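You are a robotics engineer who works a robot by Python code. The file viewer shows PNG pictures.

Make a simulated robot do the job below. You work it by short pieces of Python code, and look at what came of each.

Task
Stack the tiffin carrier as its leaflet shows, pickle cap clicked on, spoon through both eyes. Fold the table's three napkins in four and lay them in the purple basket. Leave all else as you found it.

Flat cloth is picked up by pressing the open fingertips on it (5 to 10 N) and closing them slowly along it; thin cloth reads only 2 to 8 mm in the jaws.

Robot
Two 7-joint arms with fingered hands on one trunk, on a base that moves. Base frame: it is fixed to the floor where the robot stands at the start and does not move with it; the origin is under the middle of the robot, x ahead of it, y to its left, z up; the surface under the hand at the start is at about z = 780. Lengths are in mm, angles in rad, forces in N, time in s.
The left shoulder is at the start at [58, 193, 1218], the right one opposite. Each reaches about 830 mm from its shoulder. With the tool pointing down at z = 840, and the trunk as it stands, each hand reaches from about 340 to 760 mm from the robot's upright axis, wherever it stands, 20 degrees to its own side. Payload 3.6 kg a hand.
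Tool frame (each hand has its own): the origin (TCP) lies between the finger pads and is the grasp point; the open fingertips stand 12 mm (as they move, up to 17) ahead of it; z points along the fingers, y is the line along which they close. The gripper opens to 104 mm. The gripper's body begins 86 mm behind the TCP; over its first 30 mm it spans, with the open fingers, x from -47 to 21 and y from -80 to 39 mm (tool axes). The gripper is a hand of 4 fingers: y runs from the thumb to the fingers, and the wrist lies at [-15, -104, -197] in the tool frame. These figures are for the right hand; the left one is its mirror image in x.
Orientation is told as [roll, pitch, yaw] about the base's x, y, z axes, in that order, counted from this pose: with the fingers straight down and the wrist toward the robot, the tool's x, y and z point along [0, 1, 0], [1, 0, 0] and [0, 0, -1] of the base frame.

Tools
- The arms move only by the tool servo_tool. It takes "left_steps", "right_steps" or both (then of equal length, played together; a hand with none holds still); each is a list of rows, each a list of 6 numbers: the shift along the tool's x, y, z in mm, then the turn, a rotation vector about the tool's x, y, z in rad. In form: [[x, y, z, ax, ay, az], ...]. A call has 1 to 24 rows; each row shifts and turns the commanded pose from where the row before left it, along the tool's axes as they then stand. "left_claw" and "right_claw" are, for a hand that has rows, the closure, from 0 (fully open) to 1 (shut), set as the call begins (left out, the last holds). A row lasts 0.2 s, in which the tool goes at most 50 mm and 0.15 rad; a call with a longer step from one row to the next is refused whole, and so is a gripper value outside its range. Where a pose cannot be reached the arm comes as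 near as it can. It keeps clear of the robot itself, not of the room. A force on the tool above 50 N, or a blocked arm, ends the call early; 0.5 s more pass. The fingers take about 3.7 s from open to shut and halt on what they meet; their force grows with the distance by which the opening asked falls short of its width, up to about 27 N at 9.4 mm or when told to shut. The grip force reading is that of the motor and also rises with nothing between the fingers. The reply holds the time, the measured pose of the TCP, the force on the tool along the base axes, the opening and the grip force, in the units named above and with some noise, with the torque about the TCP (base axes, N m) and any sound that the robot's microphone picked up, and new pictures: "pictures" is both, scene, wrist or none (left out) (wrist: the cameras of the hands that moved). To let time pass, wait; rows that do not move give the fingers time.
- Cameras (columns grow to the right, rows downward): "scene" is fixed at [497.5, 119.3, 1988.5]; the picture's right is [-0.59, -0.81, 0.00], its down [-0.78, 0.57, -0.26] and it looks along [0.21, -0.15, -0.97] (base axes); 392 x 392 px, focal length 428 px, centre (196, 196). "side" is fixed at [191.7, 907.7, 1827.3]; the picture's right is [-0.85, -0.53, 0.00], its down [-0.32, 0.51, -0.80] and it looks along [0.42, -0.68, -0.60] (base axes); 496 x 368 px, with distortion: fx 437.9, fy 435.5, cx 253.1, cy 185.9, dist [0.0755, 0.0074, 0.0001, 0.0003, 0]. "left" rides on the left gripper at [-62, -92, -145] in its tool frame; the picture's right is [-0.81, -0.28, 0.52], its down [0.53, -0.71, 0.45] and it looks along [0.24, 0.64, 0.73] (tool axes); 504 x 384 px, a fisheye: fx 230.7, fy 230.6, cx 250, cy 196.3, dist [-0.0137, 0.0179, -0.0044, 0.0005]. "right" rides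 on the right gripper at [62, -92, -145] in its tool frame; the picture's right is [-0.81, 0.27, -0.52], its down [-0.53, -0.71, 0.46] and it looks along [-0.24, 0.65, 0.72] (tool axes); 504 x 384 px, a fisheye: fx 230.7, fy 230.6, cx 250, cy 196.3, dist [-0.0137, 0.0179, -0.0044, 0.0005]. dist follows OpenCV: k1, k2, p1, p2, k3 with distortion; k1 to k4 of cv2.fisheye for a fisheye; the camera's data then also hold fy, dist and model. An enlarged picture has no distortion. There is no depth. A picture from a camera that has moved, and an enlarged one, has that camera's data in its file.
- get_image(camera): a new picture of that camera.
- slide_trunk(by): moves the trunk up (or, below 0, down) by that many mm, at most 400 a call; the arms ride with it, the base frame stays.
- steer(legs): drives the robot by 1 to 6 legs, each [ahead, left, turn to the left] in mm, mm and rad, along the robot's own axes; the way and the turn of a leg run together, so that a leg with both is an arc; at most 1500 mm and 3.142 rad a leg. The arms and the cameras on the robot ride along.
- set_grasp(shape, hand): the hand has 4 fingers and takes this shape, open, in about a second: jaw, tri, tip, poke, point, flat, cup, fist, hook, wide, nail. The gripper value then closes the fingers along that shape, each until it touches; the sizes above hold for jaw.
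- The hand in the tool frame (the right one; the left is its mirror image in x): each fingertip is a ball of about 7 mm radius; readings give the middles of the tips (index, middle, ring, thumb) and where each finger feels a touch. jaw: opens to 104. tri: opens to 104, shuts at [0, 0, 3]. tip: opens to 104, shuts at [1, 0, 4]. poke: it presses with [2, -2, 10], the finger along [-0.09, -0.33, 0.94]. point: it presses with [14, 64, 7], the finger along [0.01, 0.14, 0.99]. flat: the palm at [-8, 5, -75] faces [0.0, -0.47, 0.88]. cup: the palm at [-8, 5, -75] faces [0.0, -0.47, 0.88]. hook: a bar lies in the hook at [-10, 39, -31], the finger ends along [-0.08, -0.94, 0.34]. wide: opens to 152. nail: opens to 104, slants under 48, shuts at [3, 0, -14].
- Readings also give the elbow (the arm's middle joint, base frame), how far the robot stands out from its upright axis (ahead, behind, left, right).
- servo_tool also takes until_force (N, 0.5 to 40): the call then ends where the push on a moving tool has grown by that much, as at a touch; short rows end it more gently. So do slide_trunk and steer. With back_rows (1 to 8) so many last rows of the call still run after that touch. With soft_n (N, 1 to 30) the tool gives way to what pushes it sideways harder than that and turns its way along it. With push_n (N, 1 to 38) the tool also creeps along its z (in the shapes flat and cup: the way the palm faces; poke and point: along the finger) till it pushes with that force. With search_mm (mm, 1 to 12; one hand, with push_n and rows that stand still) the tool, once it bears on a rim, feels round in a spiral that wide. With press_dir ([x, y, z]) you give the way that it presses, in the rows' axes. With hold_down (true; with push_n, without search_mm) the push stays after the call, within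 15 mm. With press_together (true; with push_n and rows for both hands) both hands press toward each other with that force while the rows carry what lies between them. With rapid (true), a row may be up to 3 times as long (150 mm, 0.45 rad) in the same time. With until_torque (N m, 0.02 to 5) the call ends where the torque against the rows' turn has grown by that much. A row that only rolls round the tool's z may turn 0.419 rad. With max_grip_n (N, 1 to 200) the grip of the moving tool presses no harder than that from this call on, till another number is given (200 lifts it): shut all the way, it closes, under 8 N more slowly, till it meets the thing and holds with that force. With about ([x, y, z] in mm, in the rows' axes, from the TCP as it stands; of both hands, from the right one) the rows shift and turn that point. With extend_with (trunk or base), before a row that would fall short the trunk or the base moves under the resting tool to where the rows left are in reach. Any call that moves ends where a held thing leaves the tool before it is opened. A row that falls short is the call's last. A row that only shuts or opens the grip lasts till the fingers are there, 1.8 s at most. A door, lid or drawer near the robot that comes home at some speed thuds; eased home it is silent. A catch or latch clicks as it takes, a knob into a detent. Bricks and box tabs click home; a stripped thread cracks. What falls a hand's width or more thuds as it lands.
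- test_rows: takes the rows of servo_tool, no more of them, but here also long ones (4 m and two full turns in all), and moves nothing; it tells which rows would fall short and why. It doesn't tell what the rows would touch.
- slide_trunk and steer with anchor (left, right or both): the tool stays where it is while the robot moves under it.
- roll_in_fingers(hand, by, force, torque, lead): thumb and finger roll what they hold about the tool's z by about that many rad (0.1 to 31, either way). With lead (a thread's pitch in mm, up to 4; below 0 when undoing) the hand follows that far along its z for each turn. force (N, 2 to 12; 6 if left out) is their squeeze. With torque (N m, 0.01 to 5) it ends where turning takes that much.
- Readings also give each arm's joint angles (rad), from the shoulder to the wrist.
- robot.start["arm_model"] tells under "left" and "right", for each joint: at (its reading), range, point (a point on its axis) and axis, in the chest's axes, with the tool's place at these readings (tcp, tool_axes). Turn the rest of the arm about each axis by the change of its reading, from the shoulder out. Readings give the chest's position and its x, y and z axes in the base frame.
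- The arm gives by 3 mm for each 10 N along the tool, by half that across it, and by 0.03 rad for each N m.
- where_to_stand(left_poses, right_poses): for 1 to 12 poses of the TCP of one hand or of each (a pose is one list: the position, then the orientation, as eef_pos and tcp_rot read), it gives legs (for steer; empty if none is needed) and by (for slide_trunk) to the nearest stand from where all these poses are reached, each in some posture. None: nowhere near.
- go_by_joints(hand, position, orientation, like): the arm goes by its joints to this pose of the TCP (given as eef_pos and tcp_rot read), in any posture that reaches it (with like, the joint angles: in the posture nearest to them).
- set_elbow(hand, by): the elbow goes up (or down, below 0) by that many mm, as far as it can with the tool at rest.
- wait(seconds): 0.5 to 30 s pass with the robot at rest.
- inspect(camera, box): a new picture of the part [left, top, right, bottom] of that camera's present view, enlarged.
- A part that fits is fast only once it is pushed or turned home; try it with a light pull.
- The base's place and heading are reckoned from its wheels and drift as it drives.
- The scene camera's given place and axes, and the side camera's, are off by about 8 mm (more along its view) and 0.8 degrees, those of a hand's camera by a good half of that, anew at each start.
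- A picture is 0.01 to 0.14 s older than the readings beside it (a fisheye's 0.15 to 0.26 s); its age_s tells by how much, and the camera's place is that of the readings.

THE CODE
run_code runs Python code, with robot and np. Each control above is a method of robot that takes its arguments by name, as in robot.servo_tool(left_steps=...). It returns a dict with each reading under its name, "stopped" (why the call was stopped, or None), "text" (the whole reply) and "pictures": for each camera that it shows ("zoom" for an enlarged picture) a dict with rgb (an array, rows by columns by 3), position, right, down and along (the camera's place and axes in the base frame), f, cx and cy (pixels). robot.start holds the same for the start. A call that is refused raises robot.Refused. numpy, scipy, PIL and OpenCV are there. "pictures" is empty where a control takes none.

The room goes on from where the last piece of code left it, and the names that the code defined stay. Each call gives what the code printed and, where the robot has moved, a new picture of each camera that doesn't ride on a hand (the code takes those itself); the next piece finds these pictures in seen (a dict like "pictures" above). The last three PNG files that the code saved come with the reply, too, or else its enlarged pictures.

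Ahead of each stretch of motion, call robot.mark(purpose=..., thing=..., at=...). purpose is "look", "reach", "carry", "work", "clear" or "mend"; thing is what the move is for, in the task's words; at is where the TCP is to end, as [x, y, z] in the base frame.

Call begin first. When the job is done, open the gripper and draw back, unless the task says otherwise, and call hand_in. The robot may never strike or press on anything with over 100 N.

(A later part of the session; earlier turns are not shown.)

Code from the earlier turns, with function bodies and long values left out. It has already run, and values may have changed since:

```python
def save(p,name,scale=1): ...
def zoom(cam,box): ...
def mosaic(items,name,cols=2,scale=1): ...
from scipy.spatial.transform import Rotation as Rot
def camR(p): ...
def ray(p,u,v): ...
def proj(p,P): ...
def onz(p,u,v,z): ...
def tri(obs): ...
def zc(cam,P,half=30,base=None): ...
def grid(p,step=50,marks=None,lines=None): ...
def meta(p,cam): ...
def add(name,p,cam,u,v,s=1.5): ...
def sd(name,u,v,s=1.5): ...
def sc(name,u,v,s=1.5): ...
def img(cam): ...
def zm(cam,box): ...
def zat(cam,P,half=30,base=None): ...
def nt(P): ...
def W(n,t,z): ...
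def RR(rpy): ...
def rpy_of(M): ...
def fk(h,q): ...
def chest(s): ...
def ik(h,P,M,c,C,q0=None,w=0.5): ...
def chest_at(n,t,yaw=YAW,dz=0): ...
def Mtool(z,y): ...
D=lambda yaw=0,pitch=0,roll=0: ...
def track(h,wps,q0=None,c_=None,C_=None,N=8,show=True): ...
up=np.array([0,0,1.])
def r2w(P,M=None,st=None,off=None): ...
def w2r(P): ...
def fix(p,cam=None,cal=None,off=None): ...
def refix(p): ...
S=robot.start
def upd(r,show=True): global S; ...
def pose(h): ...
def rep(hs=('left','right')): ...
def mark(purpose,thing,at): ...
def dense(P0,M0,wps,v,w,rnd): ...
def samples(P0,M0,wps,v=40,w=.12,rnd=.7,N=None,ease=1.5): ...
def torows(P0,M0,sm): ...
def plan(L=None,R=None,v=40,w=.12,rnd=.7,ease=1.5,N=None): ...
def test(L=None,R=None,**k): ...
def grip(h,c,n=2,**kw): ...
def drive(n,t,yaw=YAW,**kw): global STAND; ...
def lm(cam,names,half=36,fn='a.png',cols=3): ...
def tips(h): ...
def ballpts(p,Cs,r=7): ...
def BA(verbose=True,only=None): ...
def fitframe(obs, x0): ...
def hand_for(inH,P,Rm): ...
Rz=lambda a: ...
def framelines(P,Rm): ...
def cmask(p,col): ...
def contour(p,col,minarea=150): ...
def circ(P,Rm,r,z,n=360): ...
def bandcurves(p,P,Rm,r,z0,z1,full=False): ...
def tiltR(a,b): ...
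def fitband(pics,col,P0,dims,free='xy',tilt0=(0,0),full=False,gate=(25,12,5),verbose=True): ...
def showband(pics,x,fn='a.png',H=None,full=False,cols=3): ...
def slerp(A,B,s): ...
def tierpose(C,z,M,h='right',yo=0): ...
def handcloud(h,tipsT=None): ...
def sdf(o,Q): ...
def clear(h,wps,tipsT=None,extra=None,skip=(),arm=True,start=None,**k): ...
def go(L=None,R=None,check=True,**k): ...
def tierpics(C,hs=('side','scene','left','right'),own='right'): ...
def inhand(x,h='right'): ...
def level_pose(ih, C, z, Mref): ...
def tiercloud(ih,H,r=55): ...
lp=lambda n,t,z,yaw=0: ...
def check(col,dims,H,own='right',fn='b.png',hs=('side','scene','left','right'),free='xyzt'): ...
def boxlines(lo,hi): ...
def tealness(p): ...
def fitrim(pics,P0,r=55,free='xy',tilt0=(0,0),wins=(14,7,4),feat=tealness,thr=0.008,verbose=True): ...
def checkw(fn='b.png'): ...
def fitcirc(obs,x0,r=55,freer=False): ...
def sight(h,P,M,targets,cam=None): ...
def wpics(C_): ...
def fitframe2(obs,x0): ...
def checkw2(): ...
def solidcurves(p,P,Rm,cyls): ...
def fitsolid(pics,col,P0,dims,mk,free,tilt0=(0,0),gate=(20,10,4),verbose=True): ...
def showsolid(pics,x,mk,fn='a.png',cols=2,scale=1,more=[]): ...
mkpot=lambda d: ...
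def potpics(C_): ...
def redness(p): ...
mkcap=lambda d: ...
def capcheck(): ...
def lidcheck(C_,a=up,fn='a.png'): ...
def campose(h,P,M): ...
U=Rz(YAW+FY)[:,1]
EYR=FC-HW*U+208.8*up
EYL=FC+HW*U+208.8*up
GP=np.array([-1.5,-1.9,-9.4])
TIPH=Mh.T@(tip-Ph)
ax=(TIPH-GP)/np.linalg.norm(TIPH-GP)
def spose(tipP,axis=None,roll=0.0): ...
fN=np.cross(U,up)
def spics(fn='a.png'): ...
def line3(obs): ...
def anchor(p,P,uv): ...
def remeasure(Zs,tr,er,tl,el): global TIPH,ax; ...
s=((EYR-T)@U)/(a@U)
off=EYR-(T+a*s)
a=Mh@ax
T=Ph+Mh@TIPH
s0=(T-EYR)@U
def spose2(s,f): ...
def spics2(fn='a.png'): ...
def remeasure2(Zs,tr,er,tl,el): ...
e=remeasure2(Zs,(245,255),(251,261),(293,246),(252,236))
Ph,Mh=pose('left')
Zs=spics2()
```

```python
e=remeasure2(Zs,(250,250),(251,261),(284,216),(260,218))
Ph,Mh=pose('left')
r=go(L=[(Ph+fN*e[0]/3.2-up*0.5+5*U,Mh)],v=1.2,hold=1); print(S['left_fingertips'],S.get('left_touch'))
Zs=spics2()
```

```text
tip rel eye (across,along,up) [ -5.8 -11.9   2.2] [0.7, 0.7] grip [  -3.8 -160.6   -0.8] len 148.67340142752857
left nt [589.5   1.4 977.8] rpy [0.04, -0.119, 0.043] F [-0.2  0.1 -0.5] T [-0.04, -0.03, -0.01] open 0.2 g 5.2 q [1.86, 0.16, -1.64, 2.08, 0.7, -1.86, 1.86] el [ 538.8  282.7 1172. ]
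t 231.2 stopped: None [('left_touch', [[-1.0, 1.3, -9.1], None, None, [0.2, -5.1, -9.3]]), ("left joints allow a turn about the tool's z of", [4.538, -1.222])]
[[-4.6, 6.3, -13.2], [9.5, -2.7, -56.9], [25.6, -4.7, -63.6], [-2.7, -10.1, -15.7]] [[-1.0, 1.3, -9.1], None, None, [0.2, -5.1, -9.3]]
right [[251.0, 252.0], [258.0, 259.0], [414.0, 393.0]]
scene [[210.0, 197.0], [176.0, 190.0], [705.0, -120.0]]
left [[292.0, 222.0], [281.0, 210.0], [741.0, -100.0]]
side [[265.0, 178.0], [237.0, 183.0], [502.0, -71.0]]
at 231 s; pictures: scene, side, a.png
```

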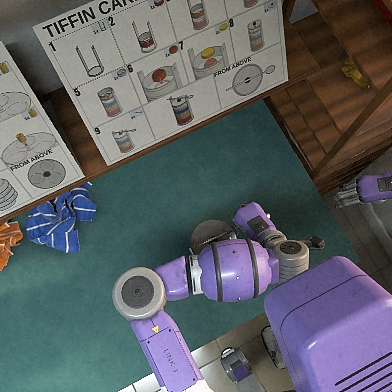

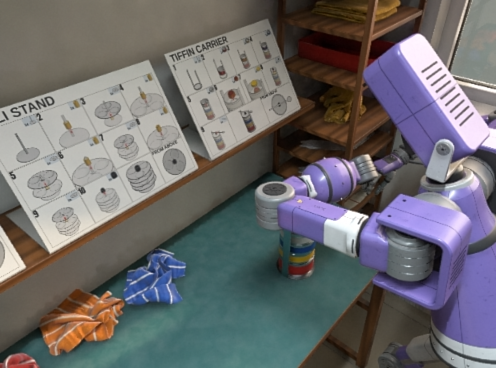

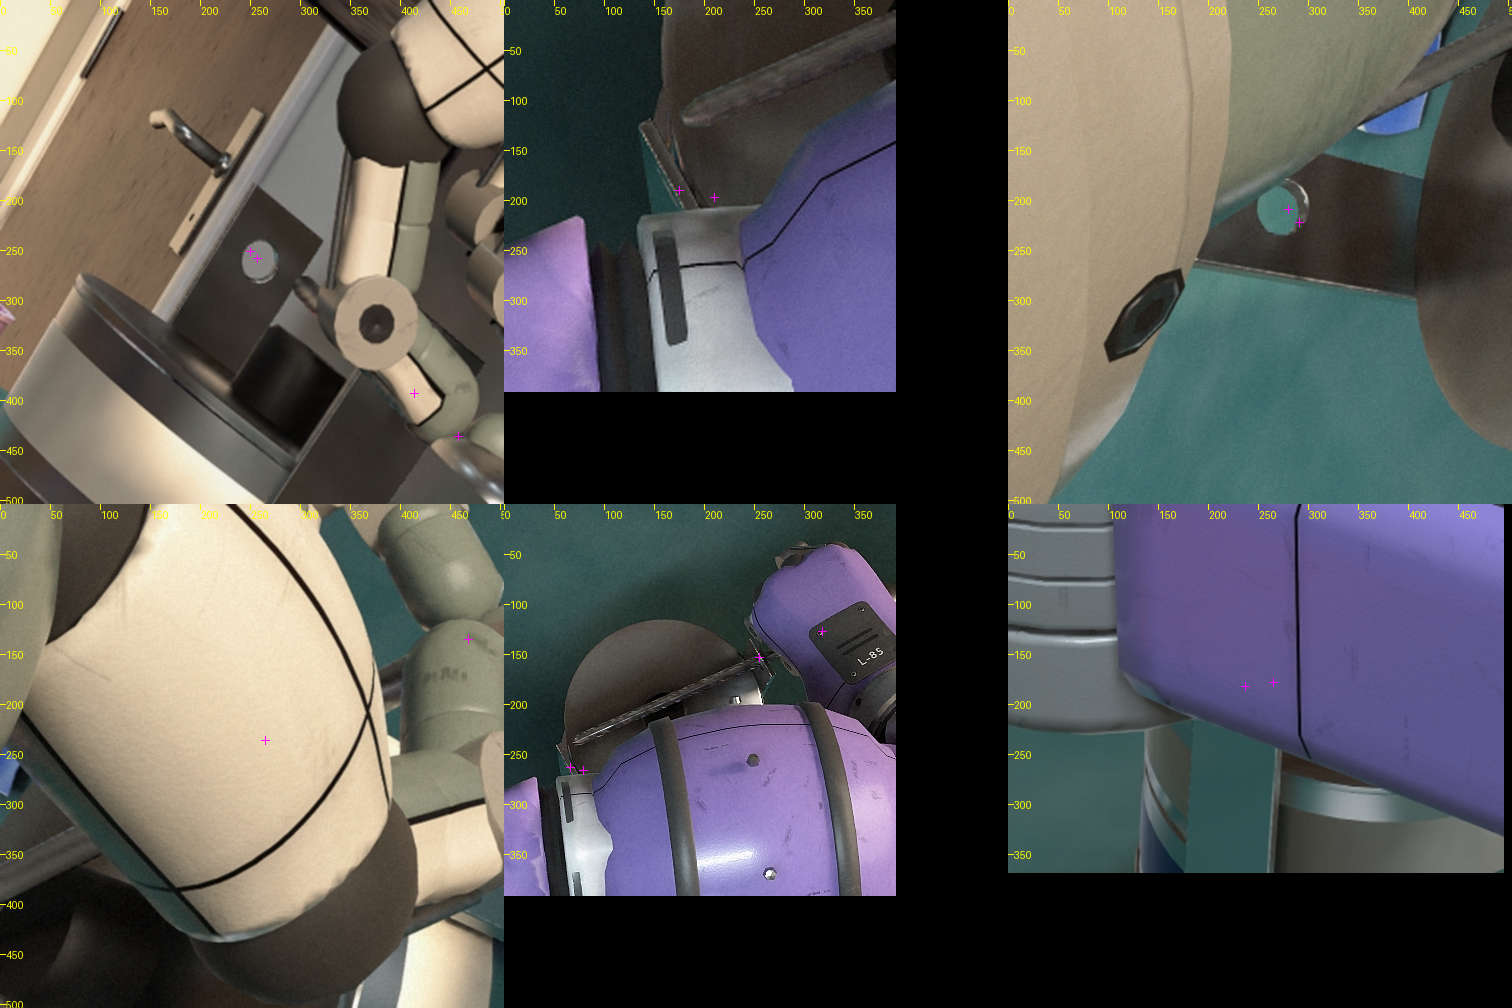

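```python
def tipview(fn='a.png'):
    Zs=[zat('right',EYL-3*U,14),zat('scene',EYL-10*U,16),zat('left',EYL-3*U,26)]
    return Zs
Ph,Mh=pose('left')
def nudge(d,n=2,**k):
    Ph,Mh=pose('left'); v=Mh.T@d/n
    upd(robot.servo_tool(left_steps=[[float(x) for x in v]+[0,0,0]]*n+[[0]*6],**k),False); Ph,Mh=pose('left'); G=Ph+Mh@GP
    print('grip',np.array([(G-EYL)@fN,(G-EYL)@U,G[2]-EYL[2]]),S.get('left_touch'),nt(S['left_wrist_force']),S['stopped'])
nudge(1.3*fN)
Zs=tipview(); mosaic([grid(p,marks=[EYL,EYL-7*U]) for p in Zs],'a.png',3)
for p in Zs: print(p['cam'],proj(p,[EYL,EYL-7*U]).round().tolist())
```

```text
grip [  -4.  -155.4   -0.8] [[-1.3, 1.5, -8.7], None, None, [0.0, -3.9, -9.5]] [-0.2  0.1 -0.4] None
right [[248.0, 257.0], [256.0, 263.0]]
scene [[151.0, 227.0], [183.0, 208.0]]
left [[272.0, 229.0], [300.0, 211.0]]
at 232 s; pictures: scene, side, a.png
```

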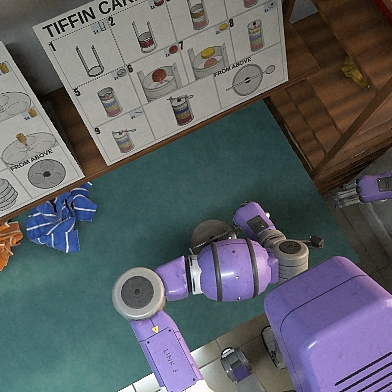

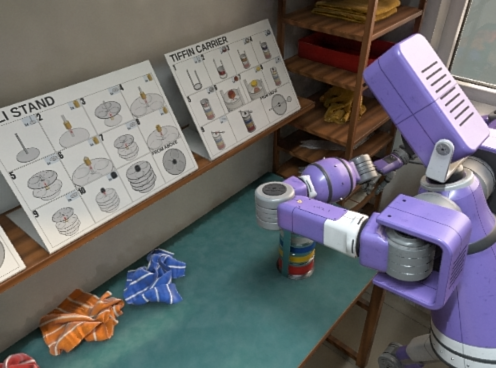

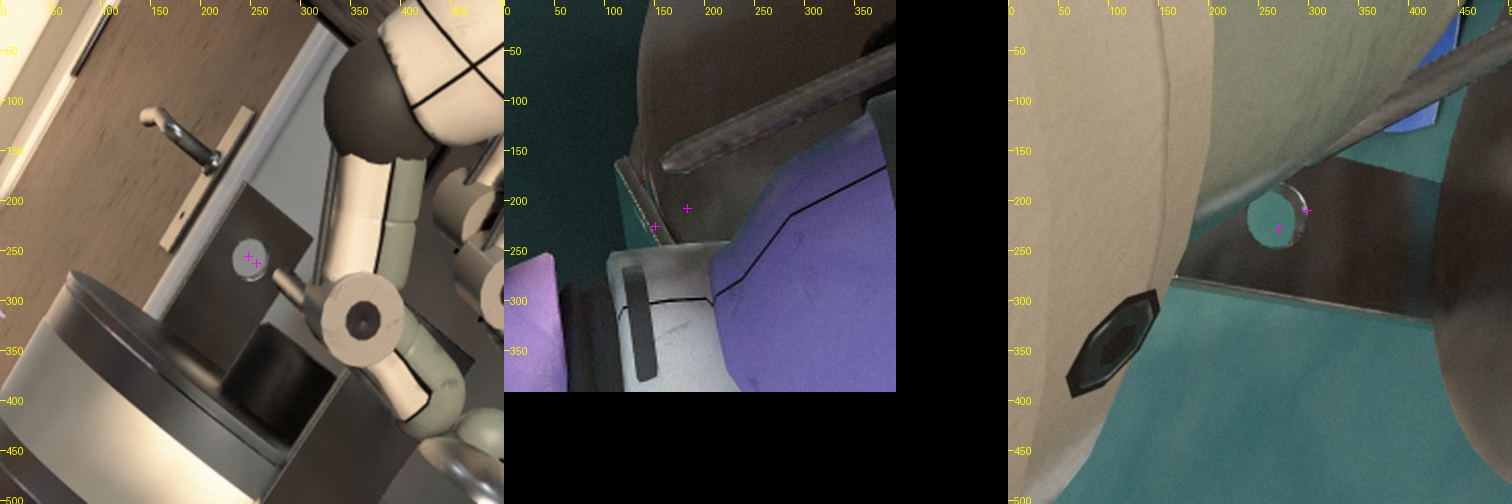

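```python
COR=EYL+11.2*fN+13.9*up
print(proj(Zs[1],COR))
def rem3(Zs,tr,er,ts,cs):
    a=anchor(Zs[0],EYL,er); b=anchor(Zs[1],COR,cs)
    tip,e=tri([(a,*tr),(b,*ts)]); f=lambda P: np.array([(P-EYL)@fN,(P-EYL)@U,P[2]-EYL[2]]); print(f(tip),e); return f(tip)
e=rem3(Zs,(274,270),(250,260),(159,165),(118,158))
mosaic([grid(zat('scene',EYL-5*U,9),marks=[EYL,COR]),grid(zat('right',EYL,8),marks=[EYL,COR])],'a.png',2,1.5)
```

```text
[[120.3 167. ]]
[ 6.2 -6.   2. ] [1.5, 1.5]
at 232 s; pictures: a.png
```

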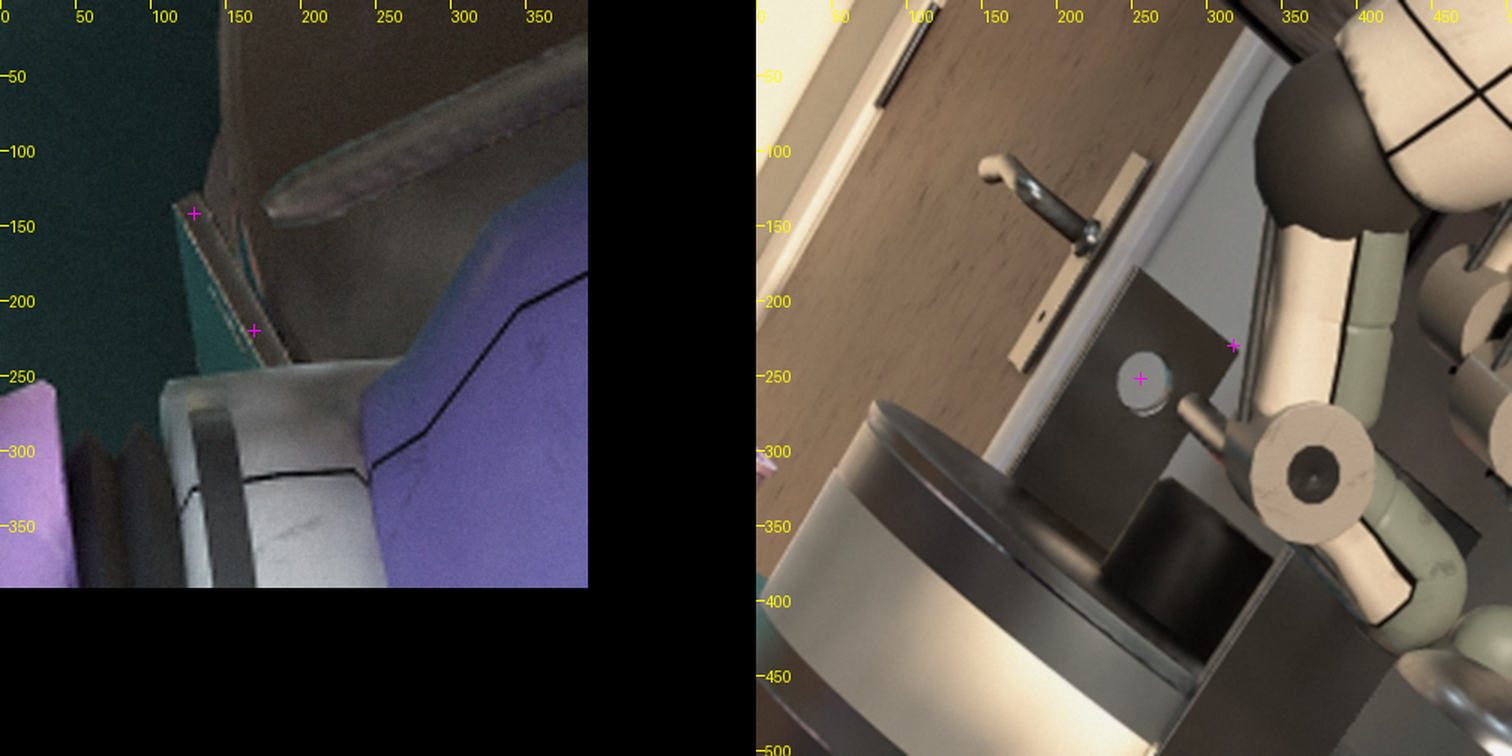

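```python
import inspect
Zs=tipview()
rep()
```

```text
left nt [590.8   1.5 977.5] rpy [0.042, -0.119, 0.041] F [-0.2  0.1 -0.4] T [-0.04, -0.03, -0.01] open 1.0 g 4.6 q [1.86, 0.16, -1.64, 2.08, 0.7, -1.85, 1.85] el [ 538.7  283.7 1172. ]
right nt [ 530.  -264.9  901.6] rpy [-0.002, -0.449, 1.201] F [0.2 0.2 0.7] T [-0.1, 0.04, 0.0] open 36.5 g 0.1 q [1.94, 1.6, -2.13, 1.69, 2.88, -0.93, -1.99] el [ 239.6 -434.1 1197. ]
t 231.9 stopped: None [('left_touch', [[-1.3, 1.5, -8.7], None, None, [0.0, -3.9, -9.5]]), ("left joints allow a turn about the tool's z of", [4.538, -1.222])]
at 232 s; pictures: 1051_zoom.png, 1053_zoom.png, 1055_zoom.png
```

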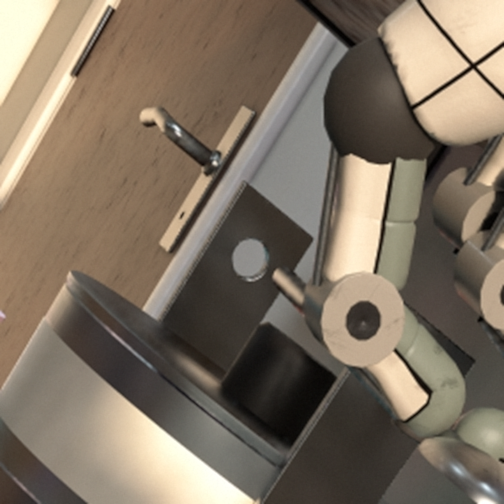

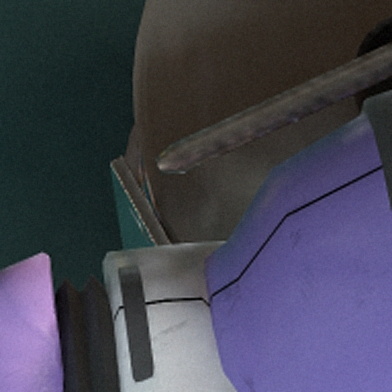

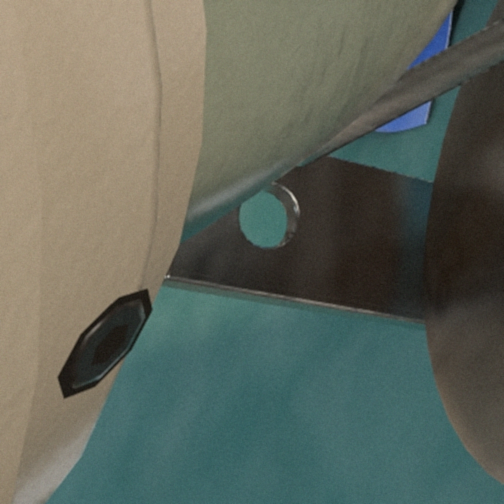

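```python
mark('work','spoon through the second eye',pose('left')[0]+1.5*fN)
nudge(1.6*fN)
Zs=tipview()
```

```text
grip [  -2.6 -155.1   -0.9] [[-0.9, 0.7, -9.7], None, None, [0.7, -4.2, -9.6]] [-0.2  0.2 -0.4] None
at 233 s; pictures: scene, side, 1058_zoom.png, 1060_zoom.png, 1062_zoom.png
```

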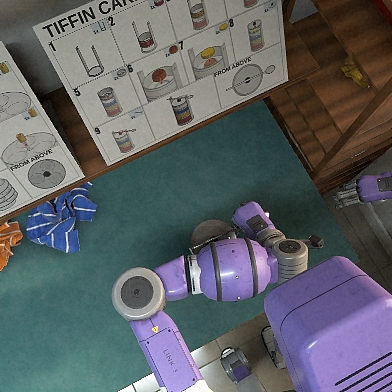

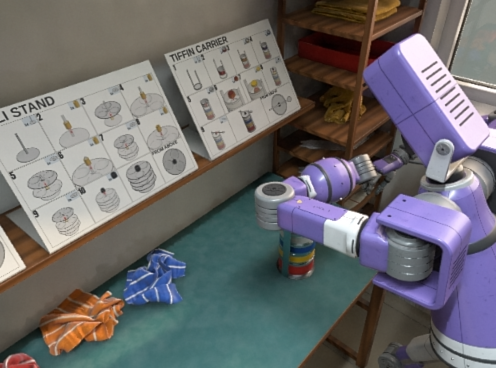

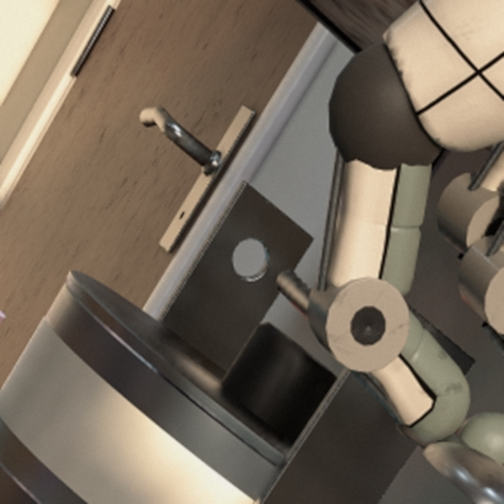

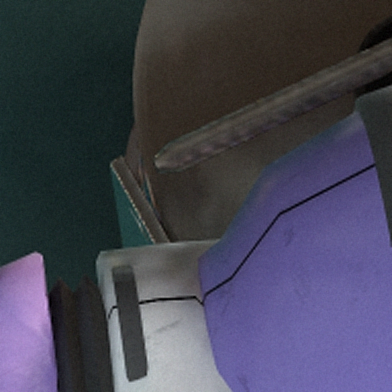

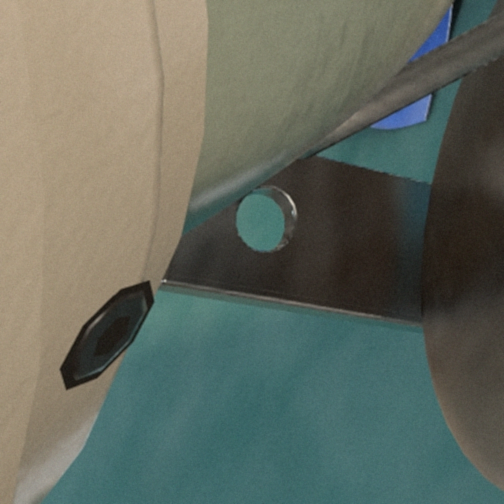

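```python
tipo=rem3(Zs,(279,273),(250,260),(156,162),(118,158))
Ph,Mh=pose('left'); print(nt(Ph), GP, Mh, U, fN)
```

```text
[ 7.3 -6.   2.2] [1.0, 1.0]
[592.1   1.9 977.4] [-1.5 -1.9 -9.4] [[ 0.1  1.   0.1]
 [ 1.  -0.1  0. ]
 [ 0.   0.1 -1. ]] [0.1 1.  0. ] [ 1.  -0.1  0. ]
at 233 s; pictures: none, as the robot has not moved
```

```python
def swing(d,n=5,adv=0.0):
    Ph,Mh=pose('left'); om=np.cross(U,d)/112.0
    ab=Mh.T@(EYR-Ph); w=Mh.T@om/n; v=Mh.T@(U*adv)/n
    upd(robot.servo_tool(left_steps=[[float(x) for x in np.r_[v,w]]]*n+[[0]*6],about=[float(x) for x in ab]),False)
    Ph,Mh=pose('left'); G=Ph+Mh@GP
    print('grip',np.array([(G-EYL)@fN,(G-EYL)@U,G[2]-EYL[2]]),S.get('left_touch'),nt(S['left_wrist_force']),S['stopped'],S['left_tcp_rot'] if 'left_tcp_rot' in S else '')
swing(-7.0*fN-1.6*up,adv=1.0)
Zs=tipview()
```

```text
grip [  -0.8 -154.7   -0. ] [[-0.8, -0.1, -9.2], None, None, [-1.4, -5.3, -11.0]] [-0.2 -0.  -0.6] None [0.021, -0.117, -0.052]
at 234 s; pictures: scene, side, 1066_zoom.png, 1068_zoom.png, 1070_zoom.png
```

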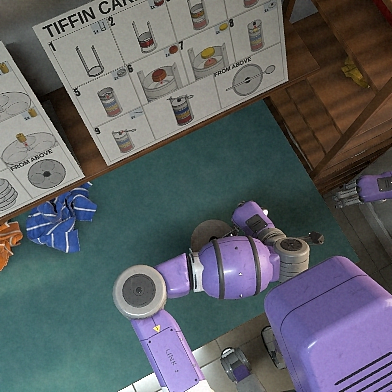

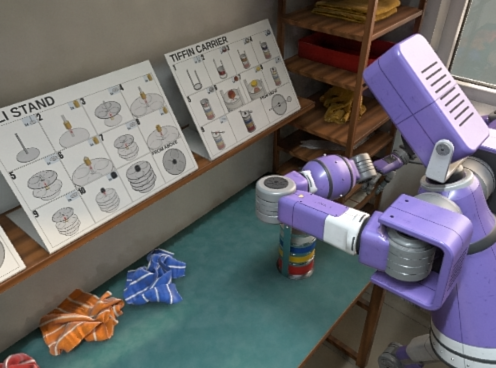

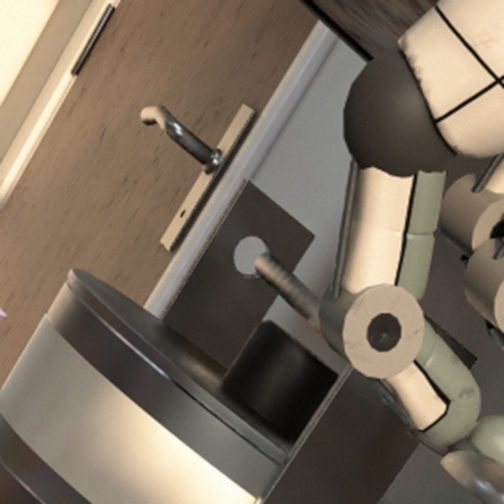

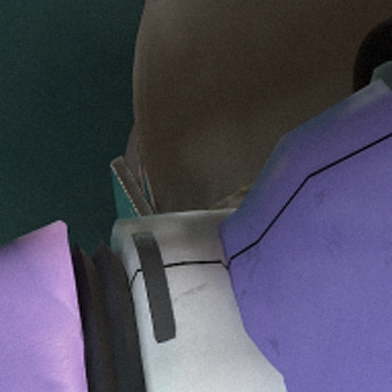

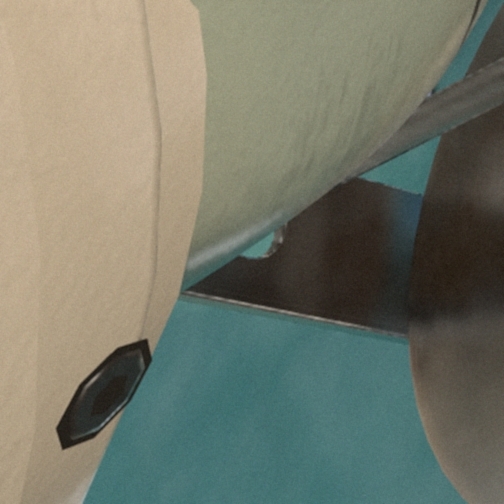

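```python
z=zat('right',EYL-3*U,9)
print(z['rgb'].shape)
a=anchor(Zs[0],EYL,(250,257))
for d in [(0,-5,0),(3,-5,0),(0,-5,3),(0,-20,0),(0,-50,0),(0,-112,0)]:
    print(d,proj(a,EYL+d[0]*fN+d[1]*U+d[2]*up))
z2=zat('scene',EYL-50*U,45)
z3=zat('side',EYL-30*U,45)
mosaic([z['rgb'],z2['rgb'],z3['rgb']],'a.png',3,1.0)
```

```text
(504, 504, 3)
(0, -5, 0) [[255.6 261.8]]
(3, -5, 0) [[264.2 268.6]]
(0, -5, 3) [[262.1 251.4]]
(0, -20, 0) [[272.8 276.5]]
(0, -50, 0) [[309.6 308. ]]
(0, -112, 0) [[397.5 383.3]]
at 234 s; pictures: a.png
```

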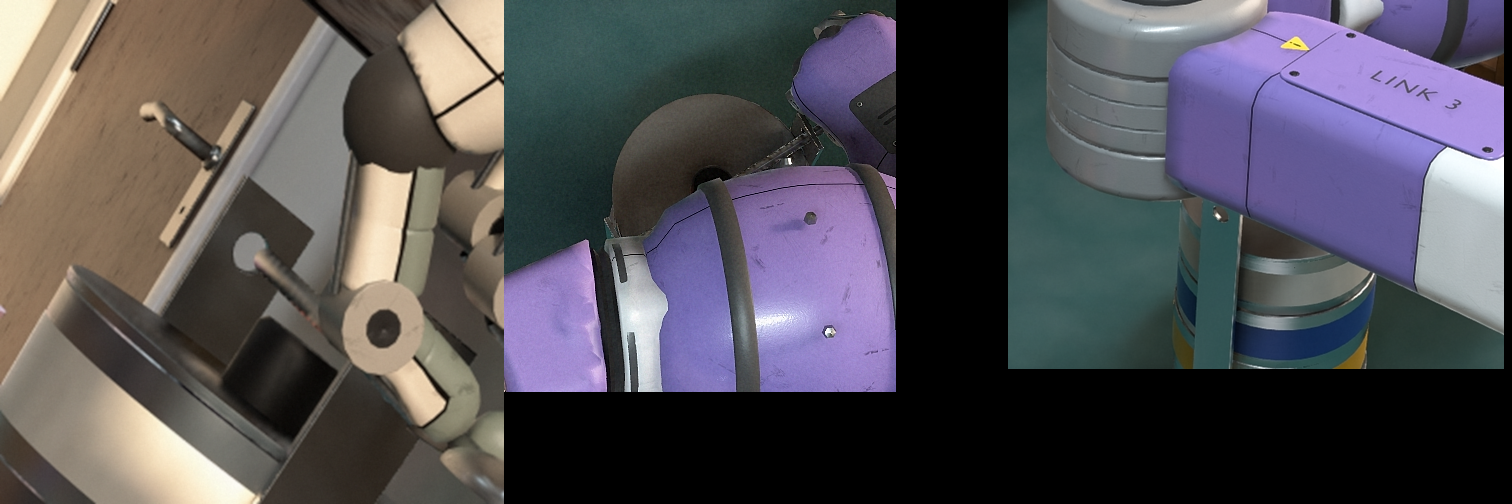

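```python
z3=zat('side',EYL,10); z=zat('right',EYL-3*U,14)
import cv2
c=z['rgb'][200:320,200:320]
mosaic([z3['rgb'],cv2.resize(c,(480,480),interpolation=cv2.INTER_CUBIC)],'a.png',2,1.0)
for d in [(0,0,0),(0,-5,0),(3,-5,0),(0,-5,3)]:
    print(d,proj(z3,EYL+d[0]*fN+d[1]*U+d[2]*up))
```

```text
(0, 0, 0) [[249.9 189.8]]
(0, -5, 0) [[265.4 174.9]]
(3, -5, 0) [[251.5 168.1]]
(0, -5, 3) [[266.2 162.5]]
at 234 s; pictures: a.png
```

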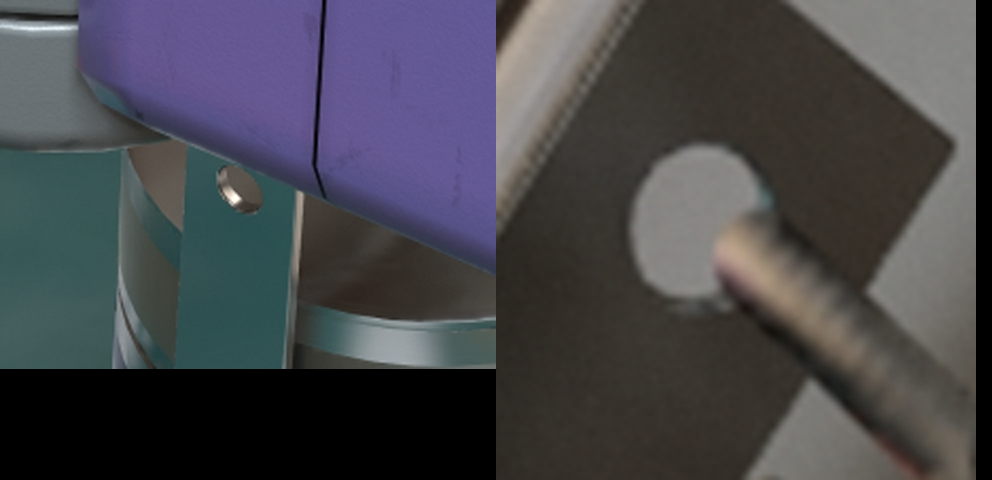

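```python
Ph,Mh=pose('left')
mark('work','spoon through the second eye',Ph+12*U)
nudge(12*U-0.4*fN-0.4*up,n=6,until_force=1.8)
z3=zat('side',EYL,10); z=zat('right',EYL-3*U,14); z4=zat('left',EYR,30)
mosaic([z3['rgb'],z['rgb'],z4['rgb']],'a.png',3,1.0)
```

```text
grip [  -0.7 -148.3   -0.5] [[-0.8, -0.3, -9.2], None, None, [-2.1, -5.4, -10.3]] [-0.  -0.5 -0.4] stopped in row 5 (left hand): the force on the tool changed by as much as was asked; the commanded pose now lies on the row's line, as far along as the tool got
at 235 s; pictures: scene, side, a.png
```

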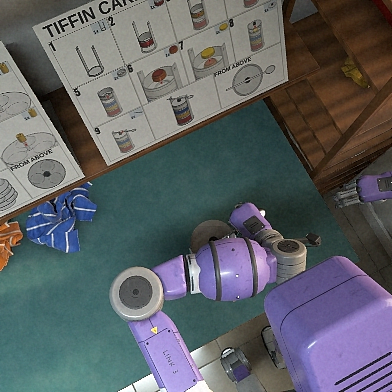

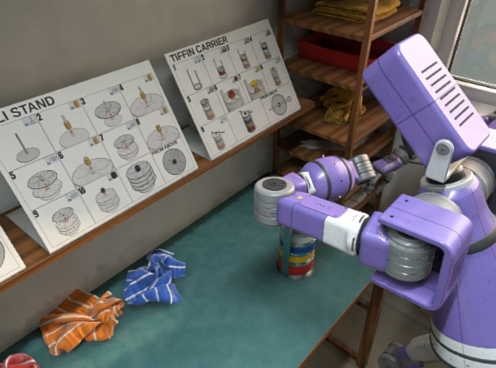

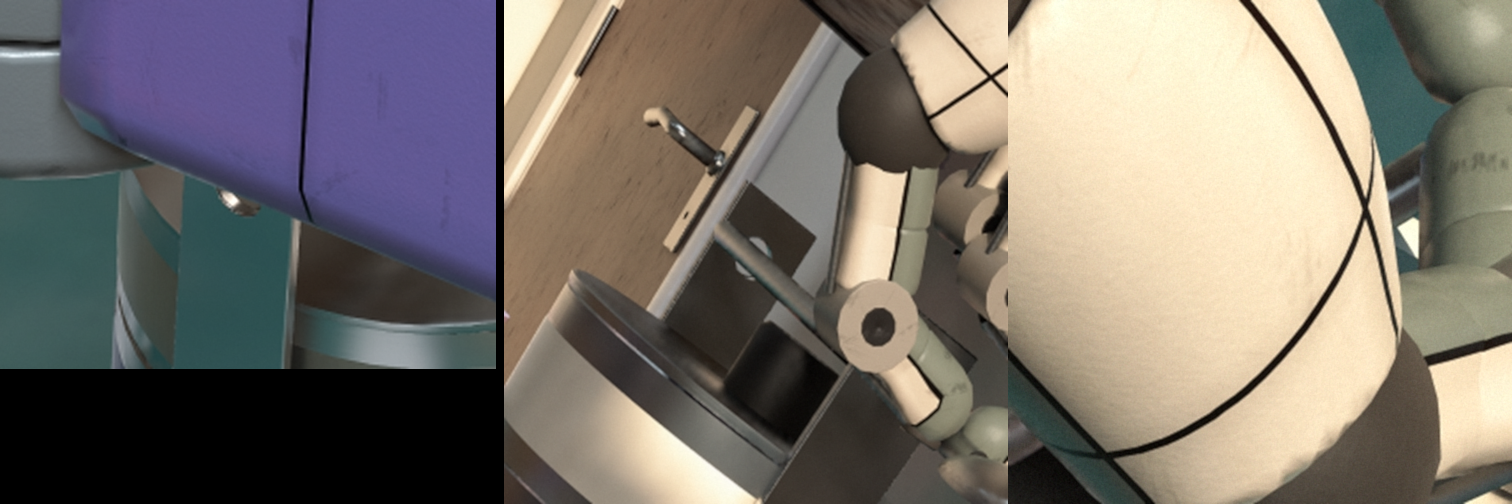

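```python
Ph,Mh=pose('left')
mark('mend','spoon tip back onto the second eye',Ph-3*U)
nudge(-3*U,n=3)
def eyeview():
    z3=zat('side',EYL,10); z=zat('right',EYL-3*U,14); z4=zat('scene',EYL-10*U,16); z5=zat('scene',EYR-10*U,25)
    c=cv2.resize(z['rgb'][180:340,180:340],(480,480),interpolation=cv2.INTER_CUBIC)
    mosaic([z['rgb'],c,z3['rgb'],z4['rgb'],z5['rgb']],'a.png',3,1.0); return z,z4,z3,z5
Zs=eyeview()
```

```text
grip [  -0.6 -151.6   -0.8] [[-1.1, 0.6, -8.8], None, None, [-2.1, -4.9, -10.5]] [-0.1 -0.  -0.5] None
at 236 s; pictures: scene, side, a.png
```

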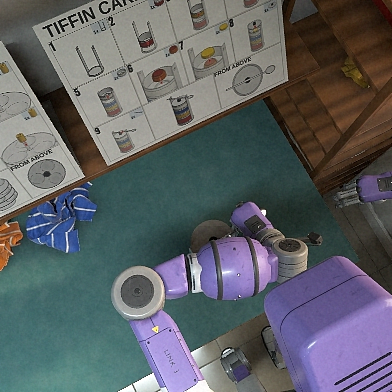

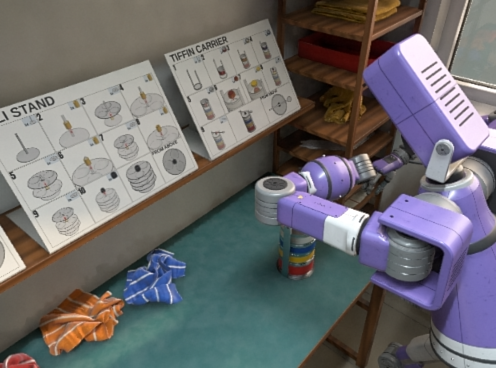

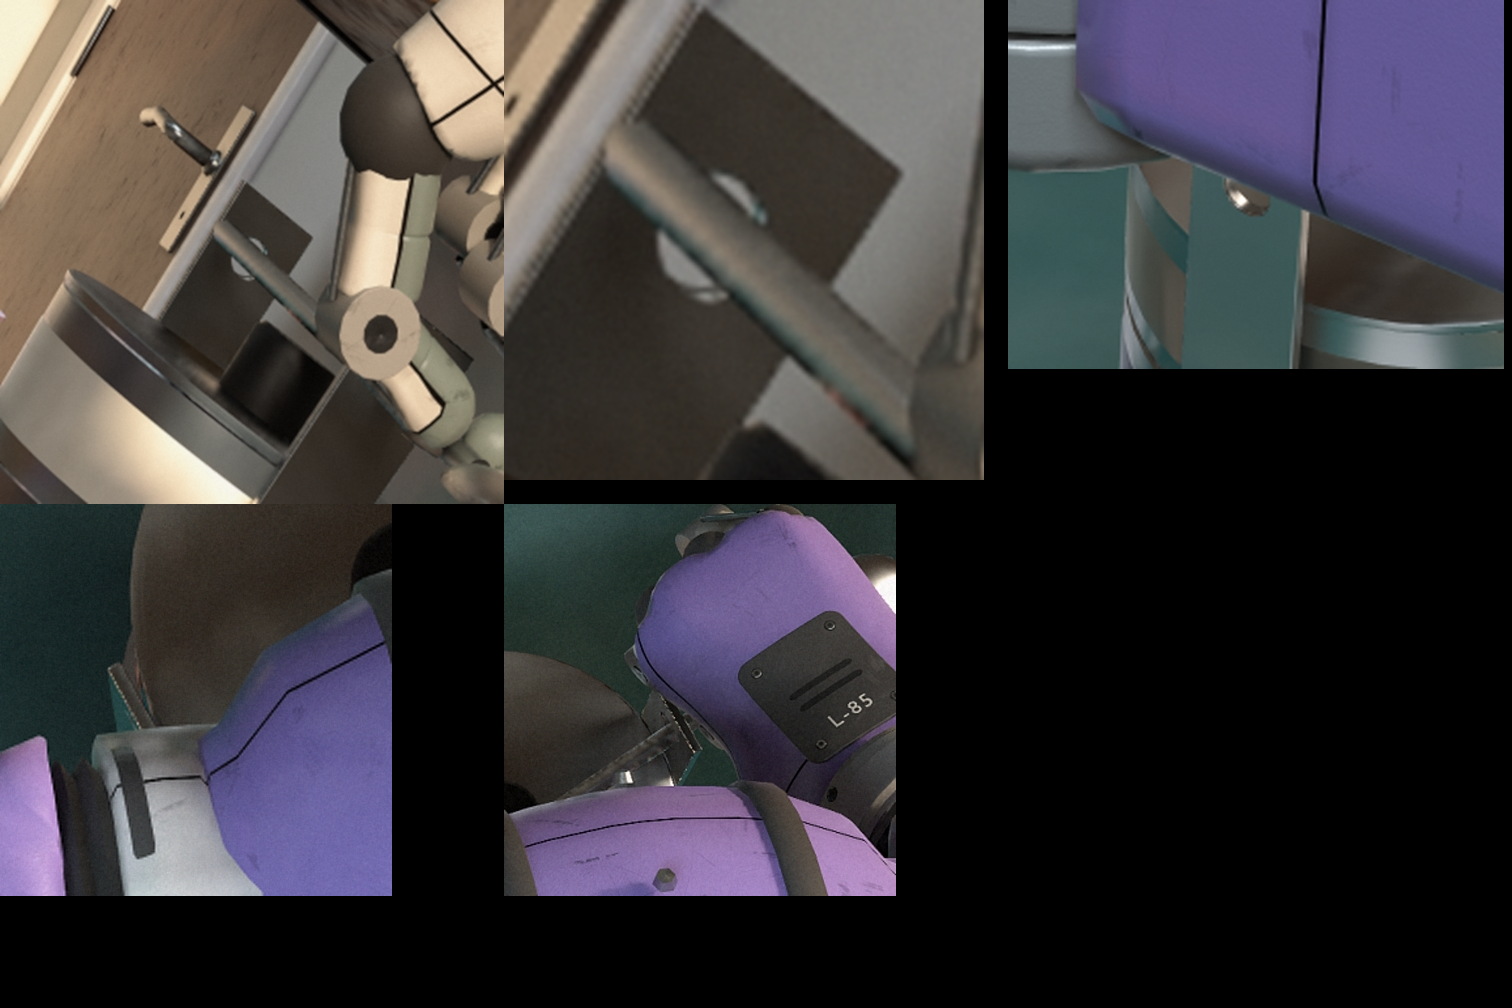

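```python
nudge(-3.0*fN,n=4)
Zs=eyeview()
```

```text
grip [  -3.2 -152.5   -0.3] [[0.4, -0.3, -9.1], None, None, [-2.0, -5.5, -9.9]] [-0.1 -0.1 -0.4] None
at 238 s; pictures: scene, side, a.png
```

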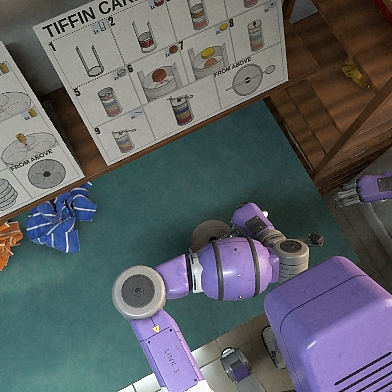

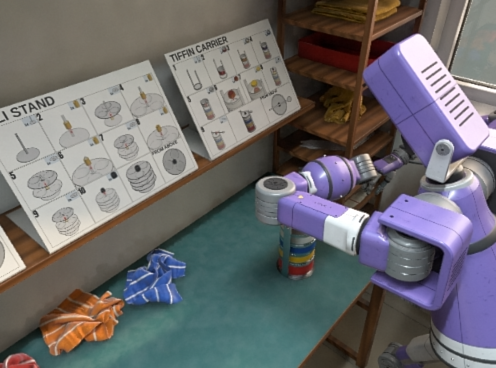

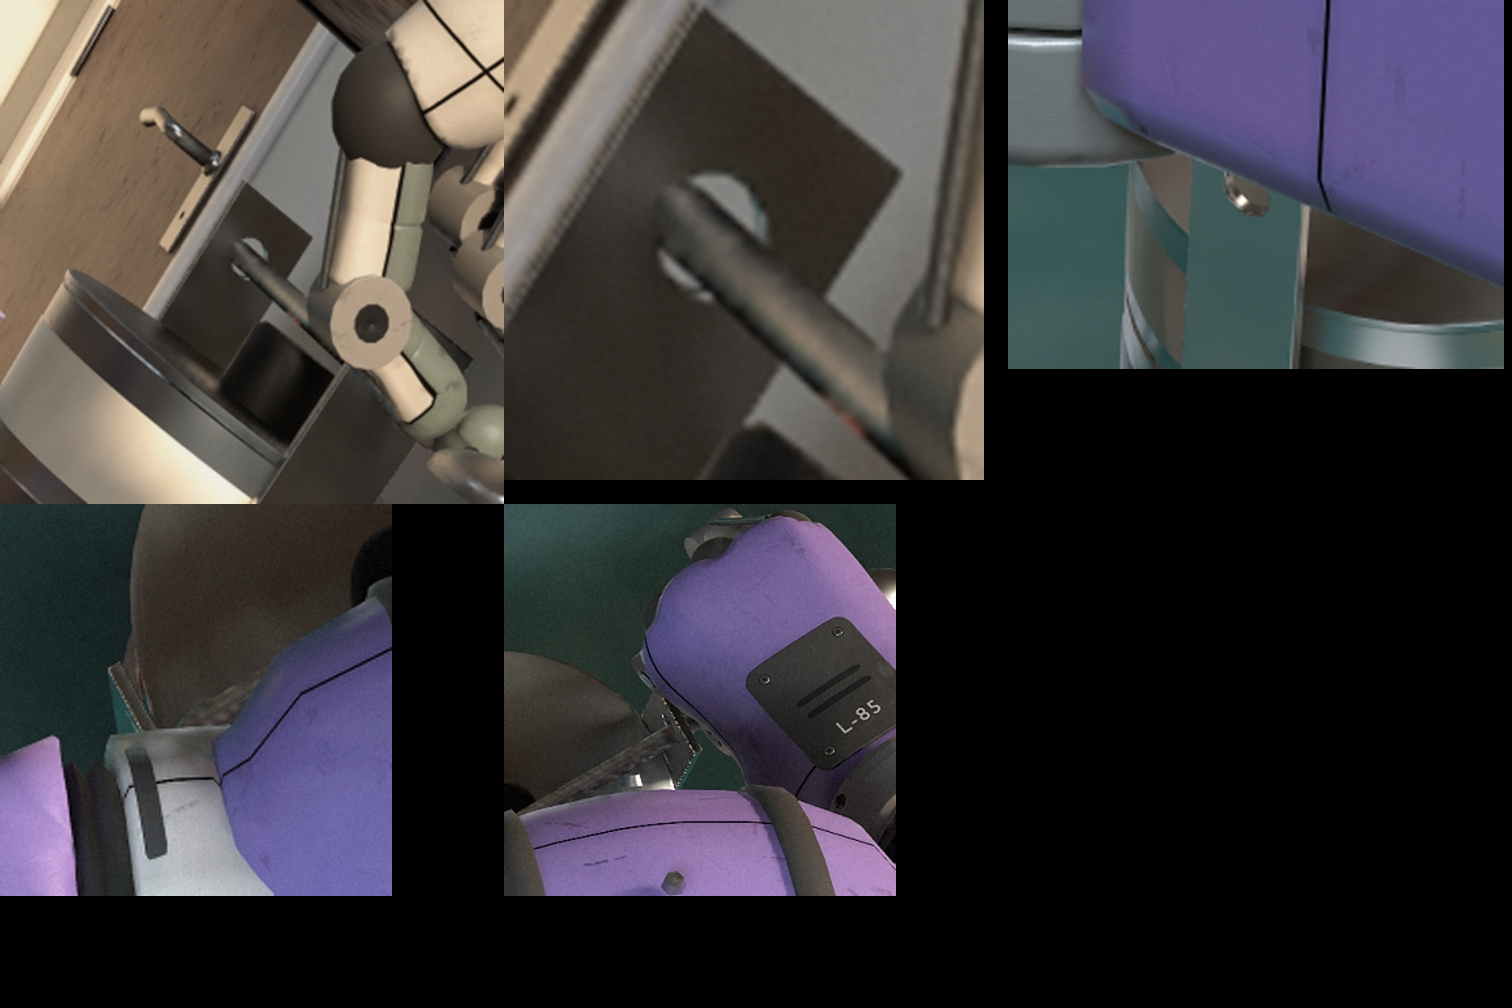

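```python
nudge(-1.8*fN+1.2*U,n=3)
Zs=eyeview()
```

```text
grip [  -5.2 -151.2   -0.5] [[0.3, 0.5, -7.9], None, None, [-2.8, -5.2, -11.3]] [ 0.  -0.2 -0.2] None
at 239 s; pictures: scene, side, a.png
```

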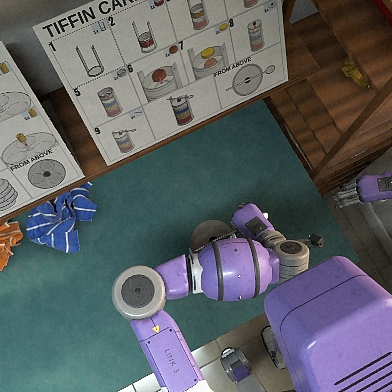

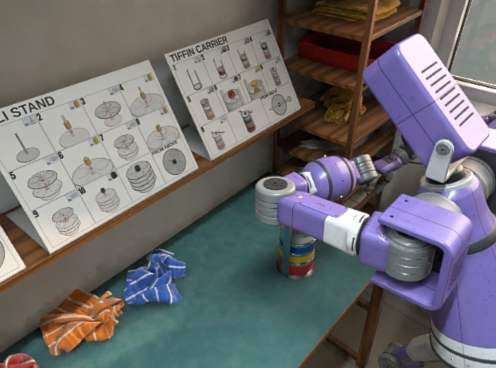

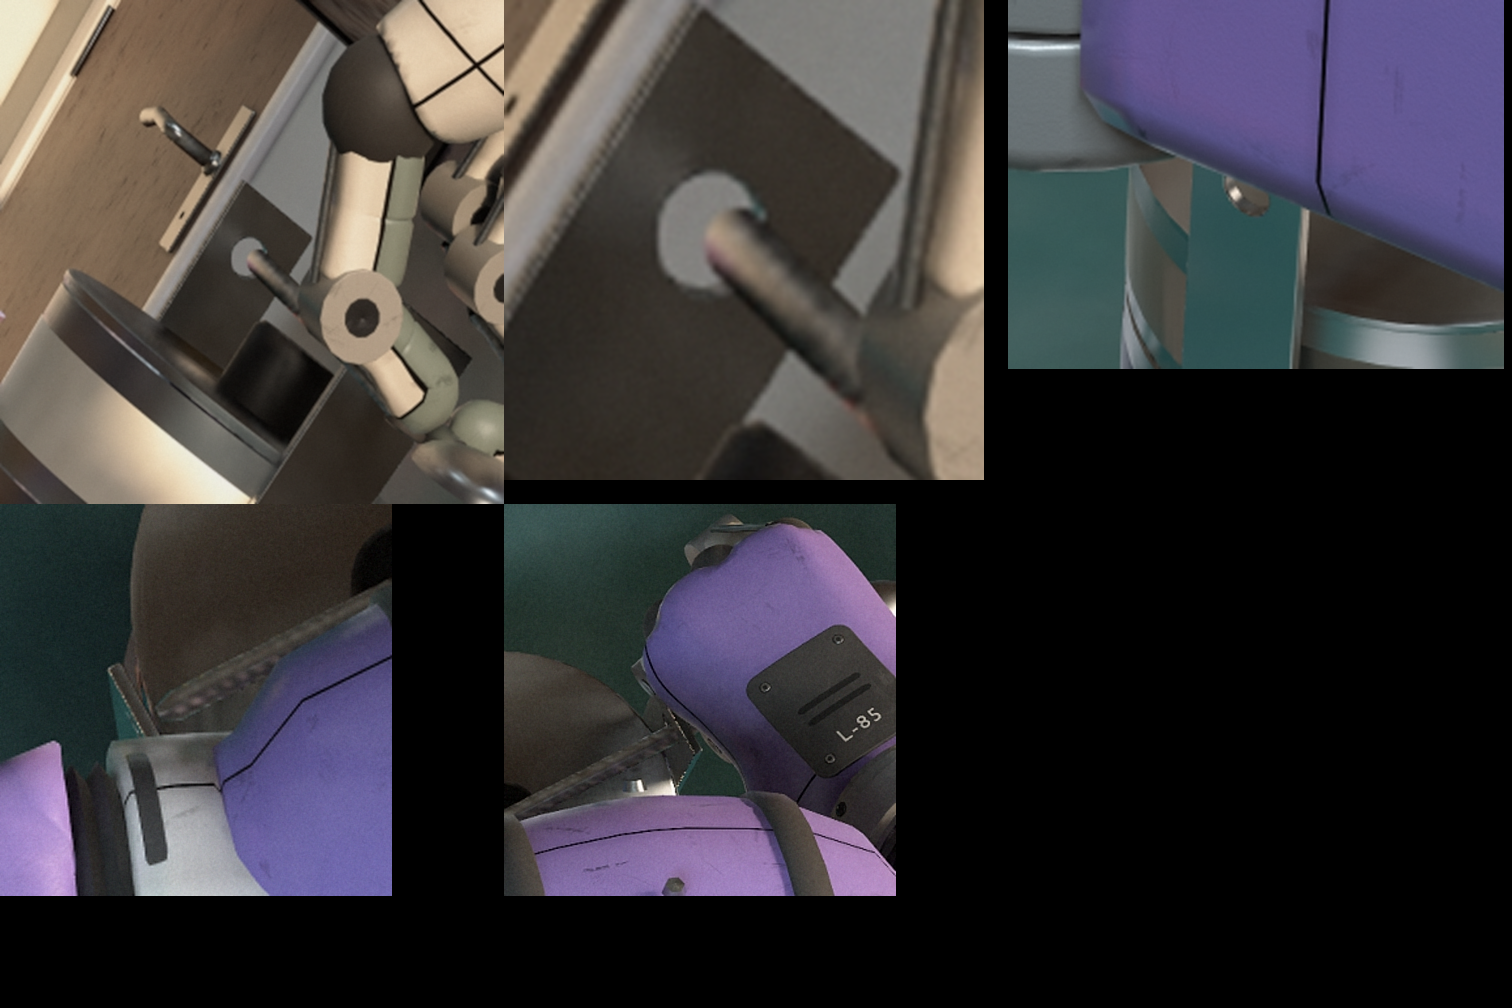

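```python
Ph,Mh=pose('left')
mark('work','spoon through the second eye',Ph+7*U)
nudge(7*U+0.2*fN,n=6,until_force=2.0)
Zs=eyeview()
```

```text
grip [  -4.7 -143.2    0.3] [[0.1, 1.9, -7.7], None, None, [-3.2, -4.5, -11.3]] [ 0.3  0.  -0.3] None
at 240 s; pictures: scene, side, a.png
```

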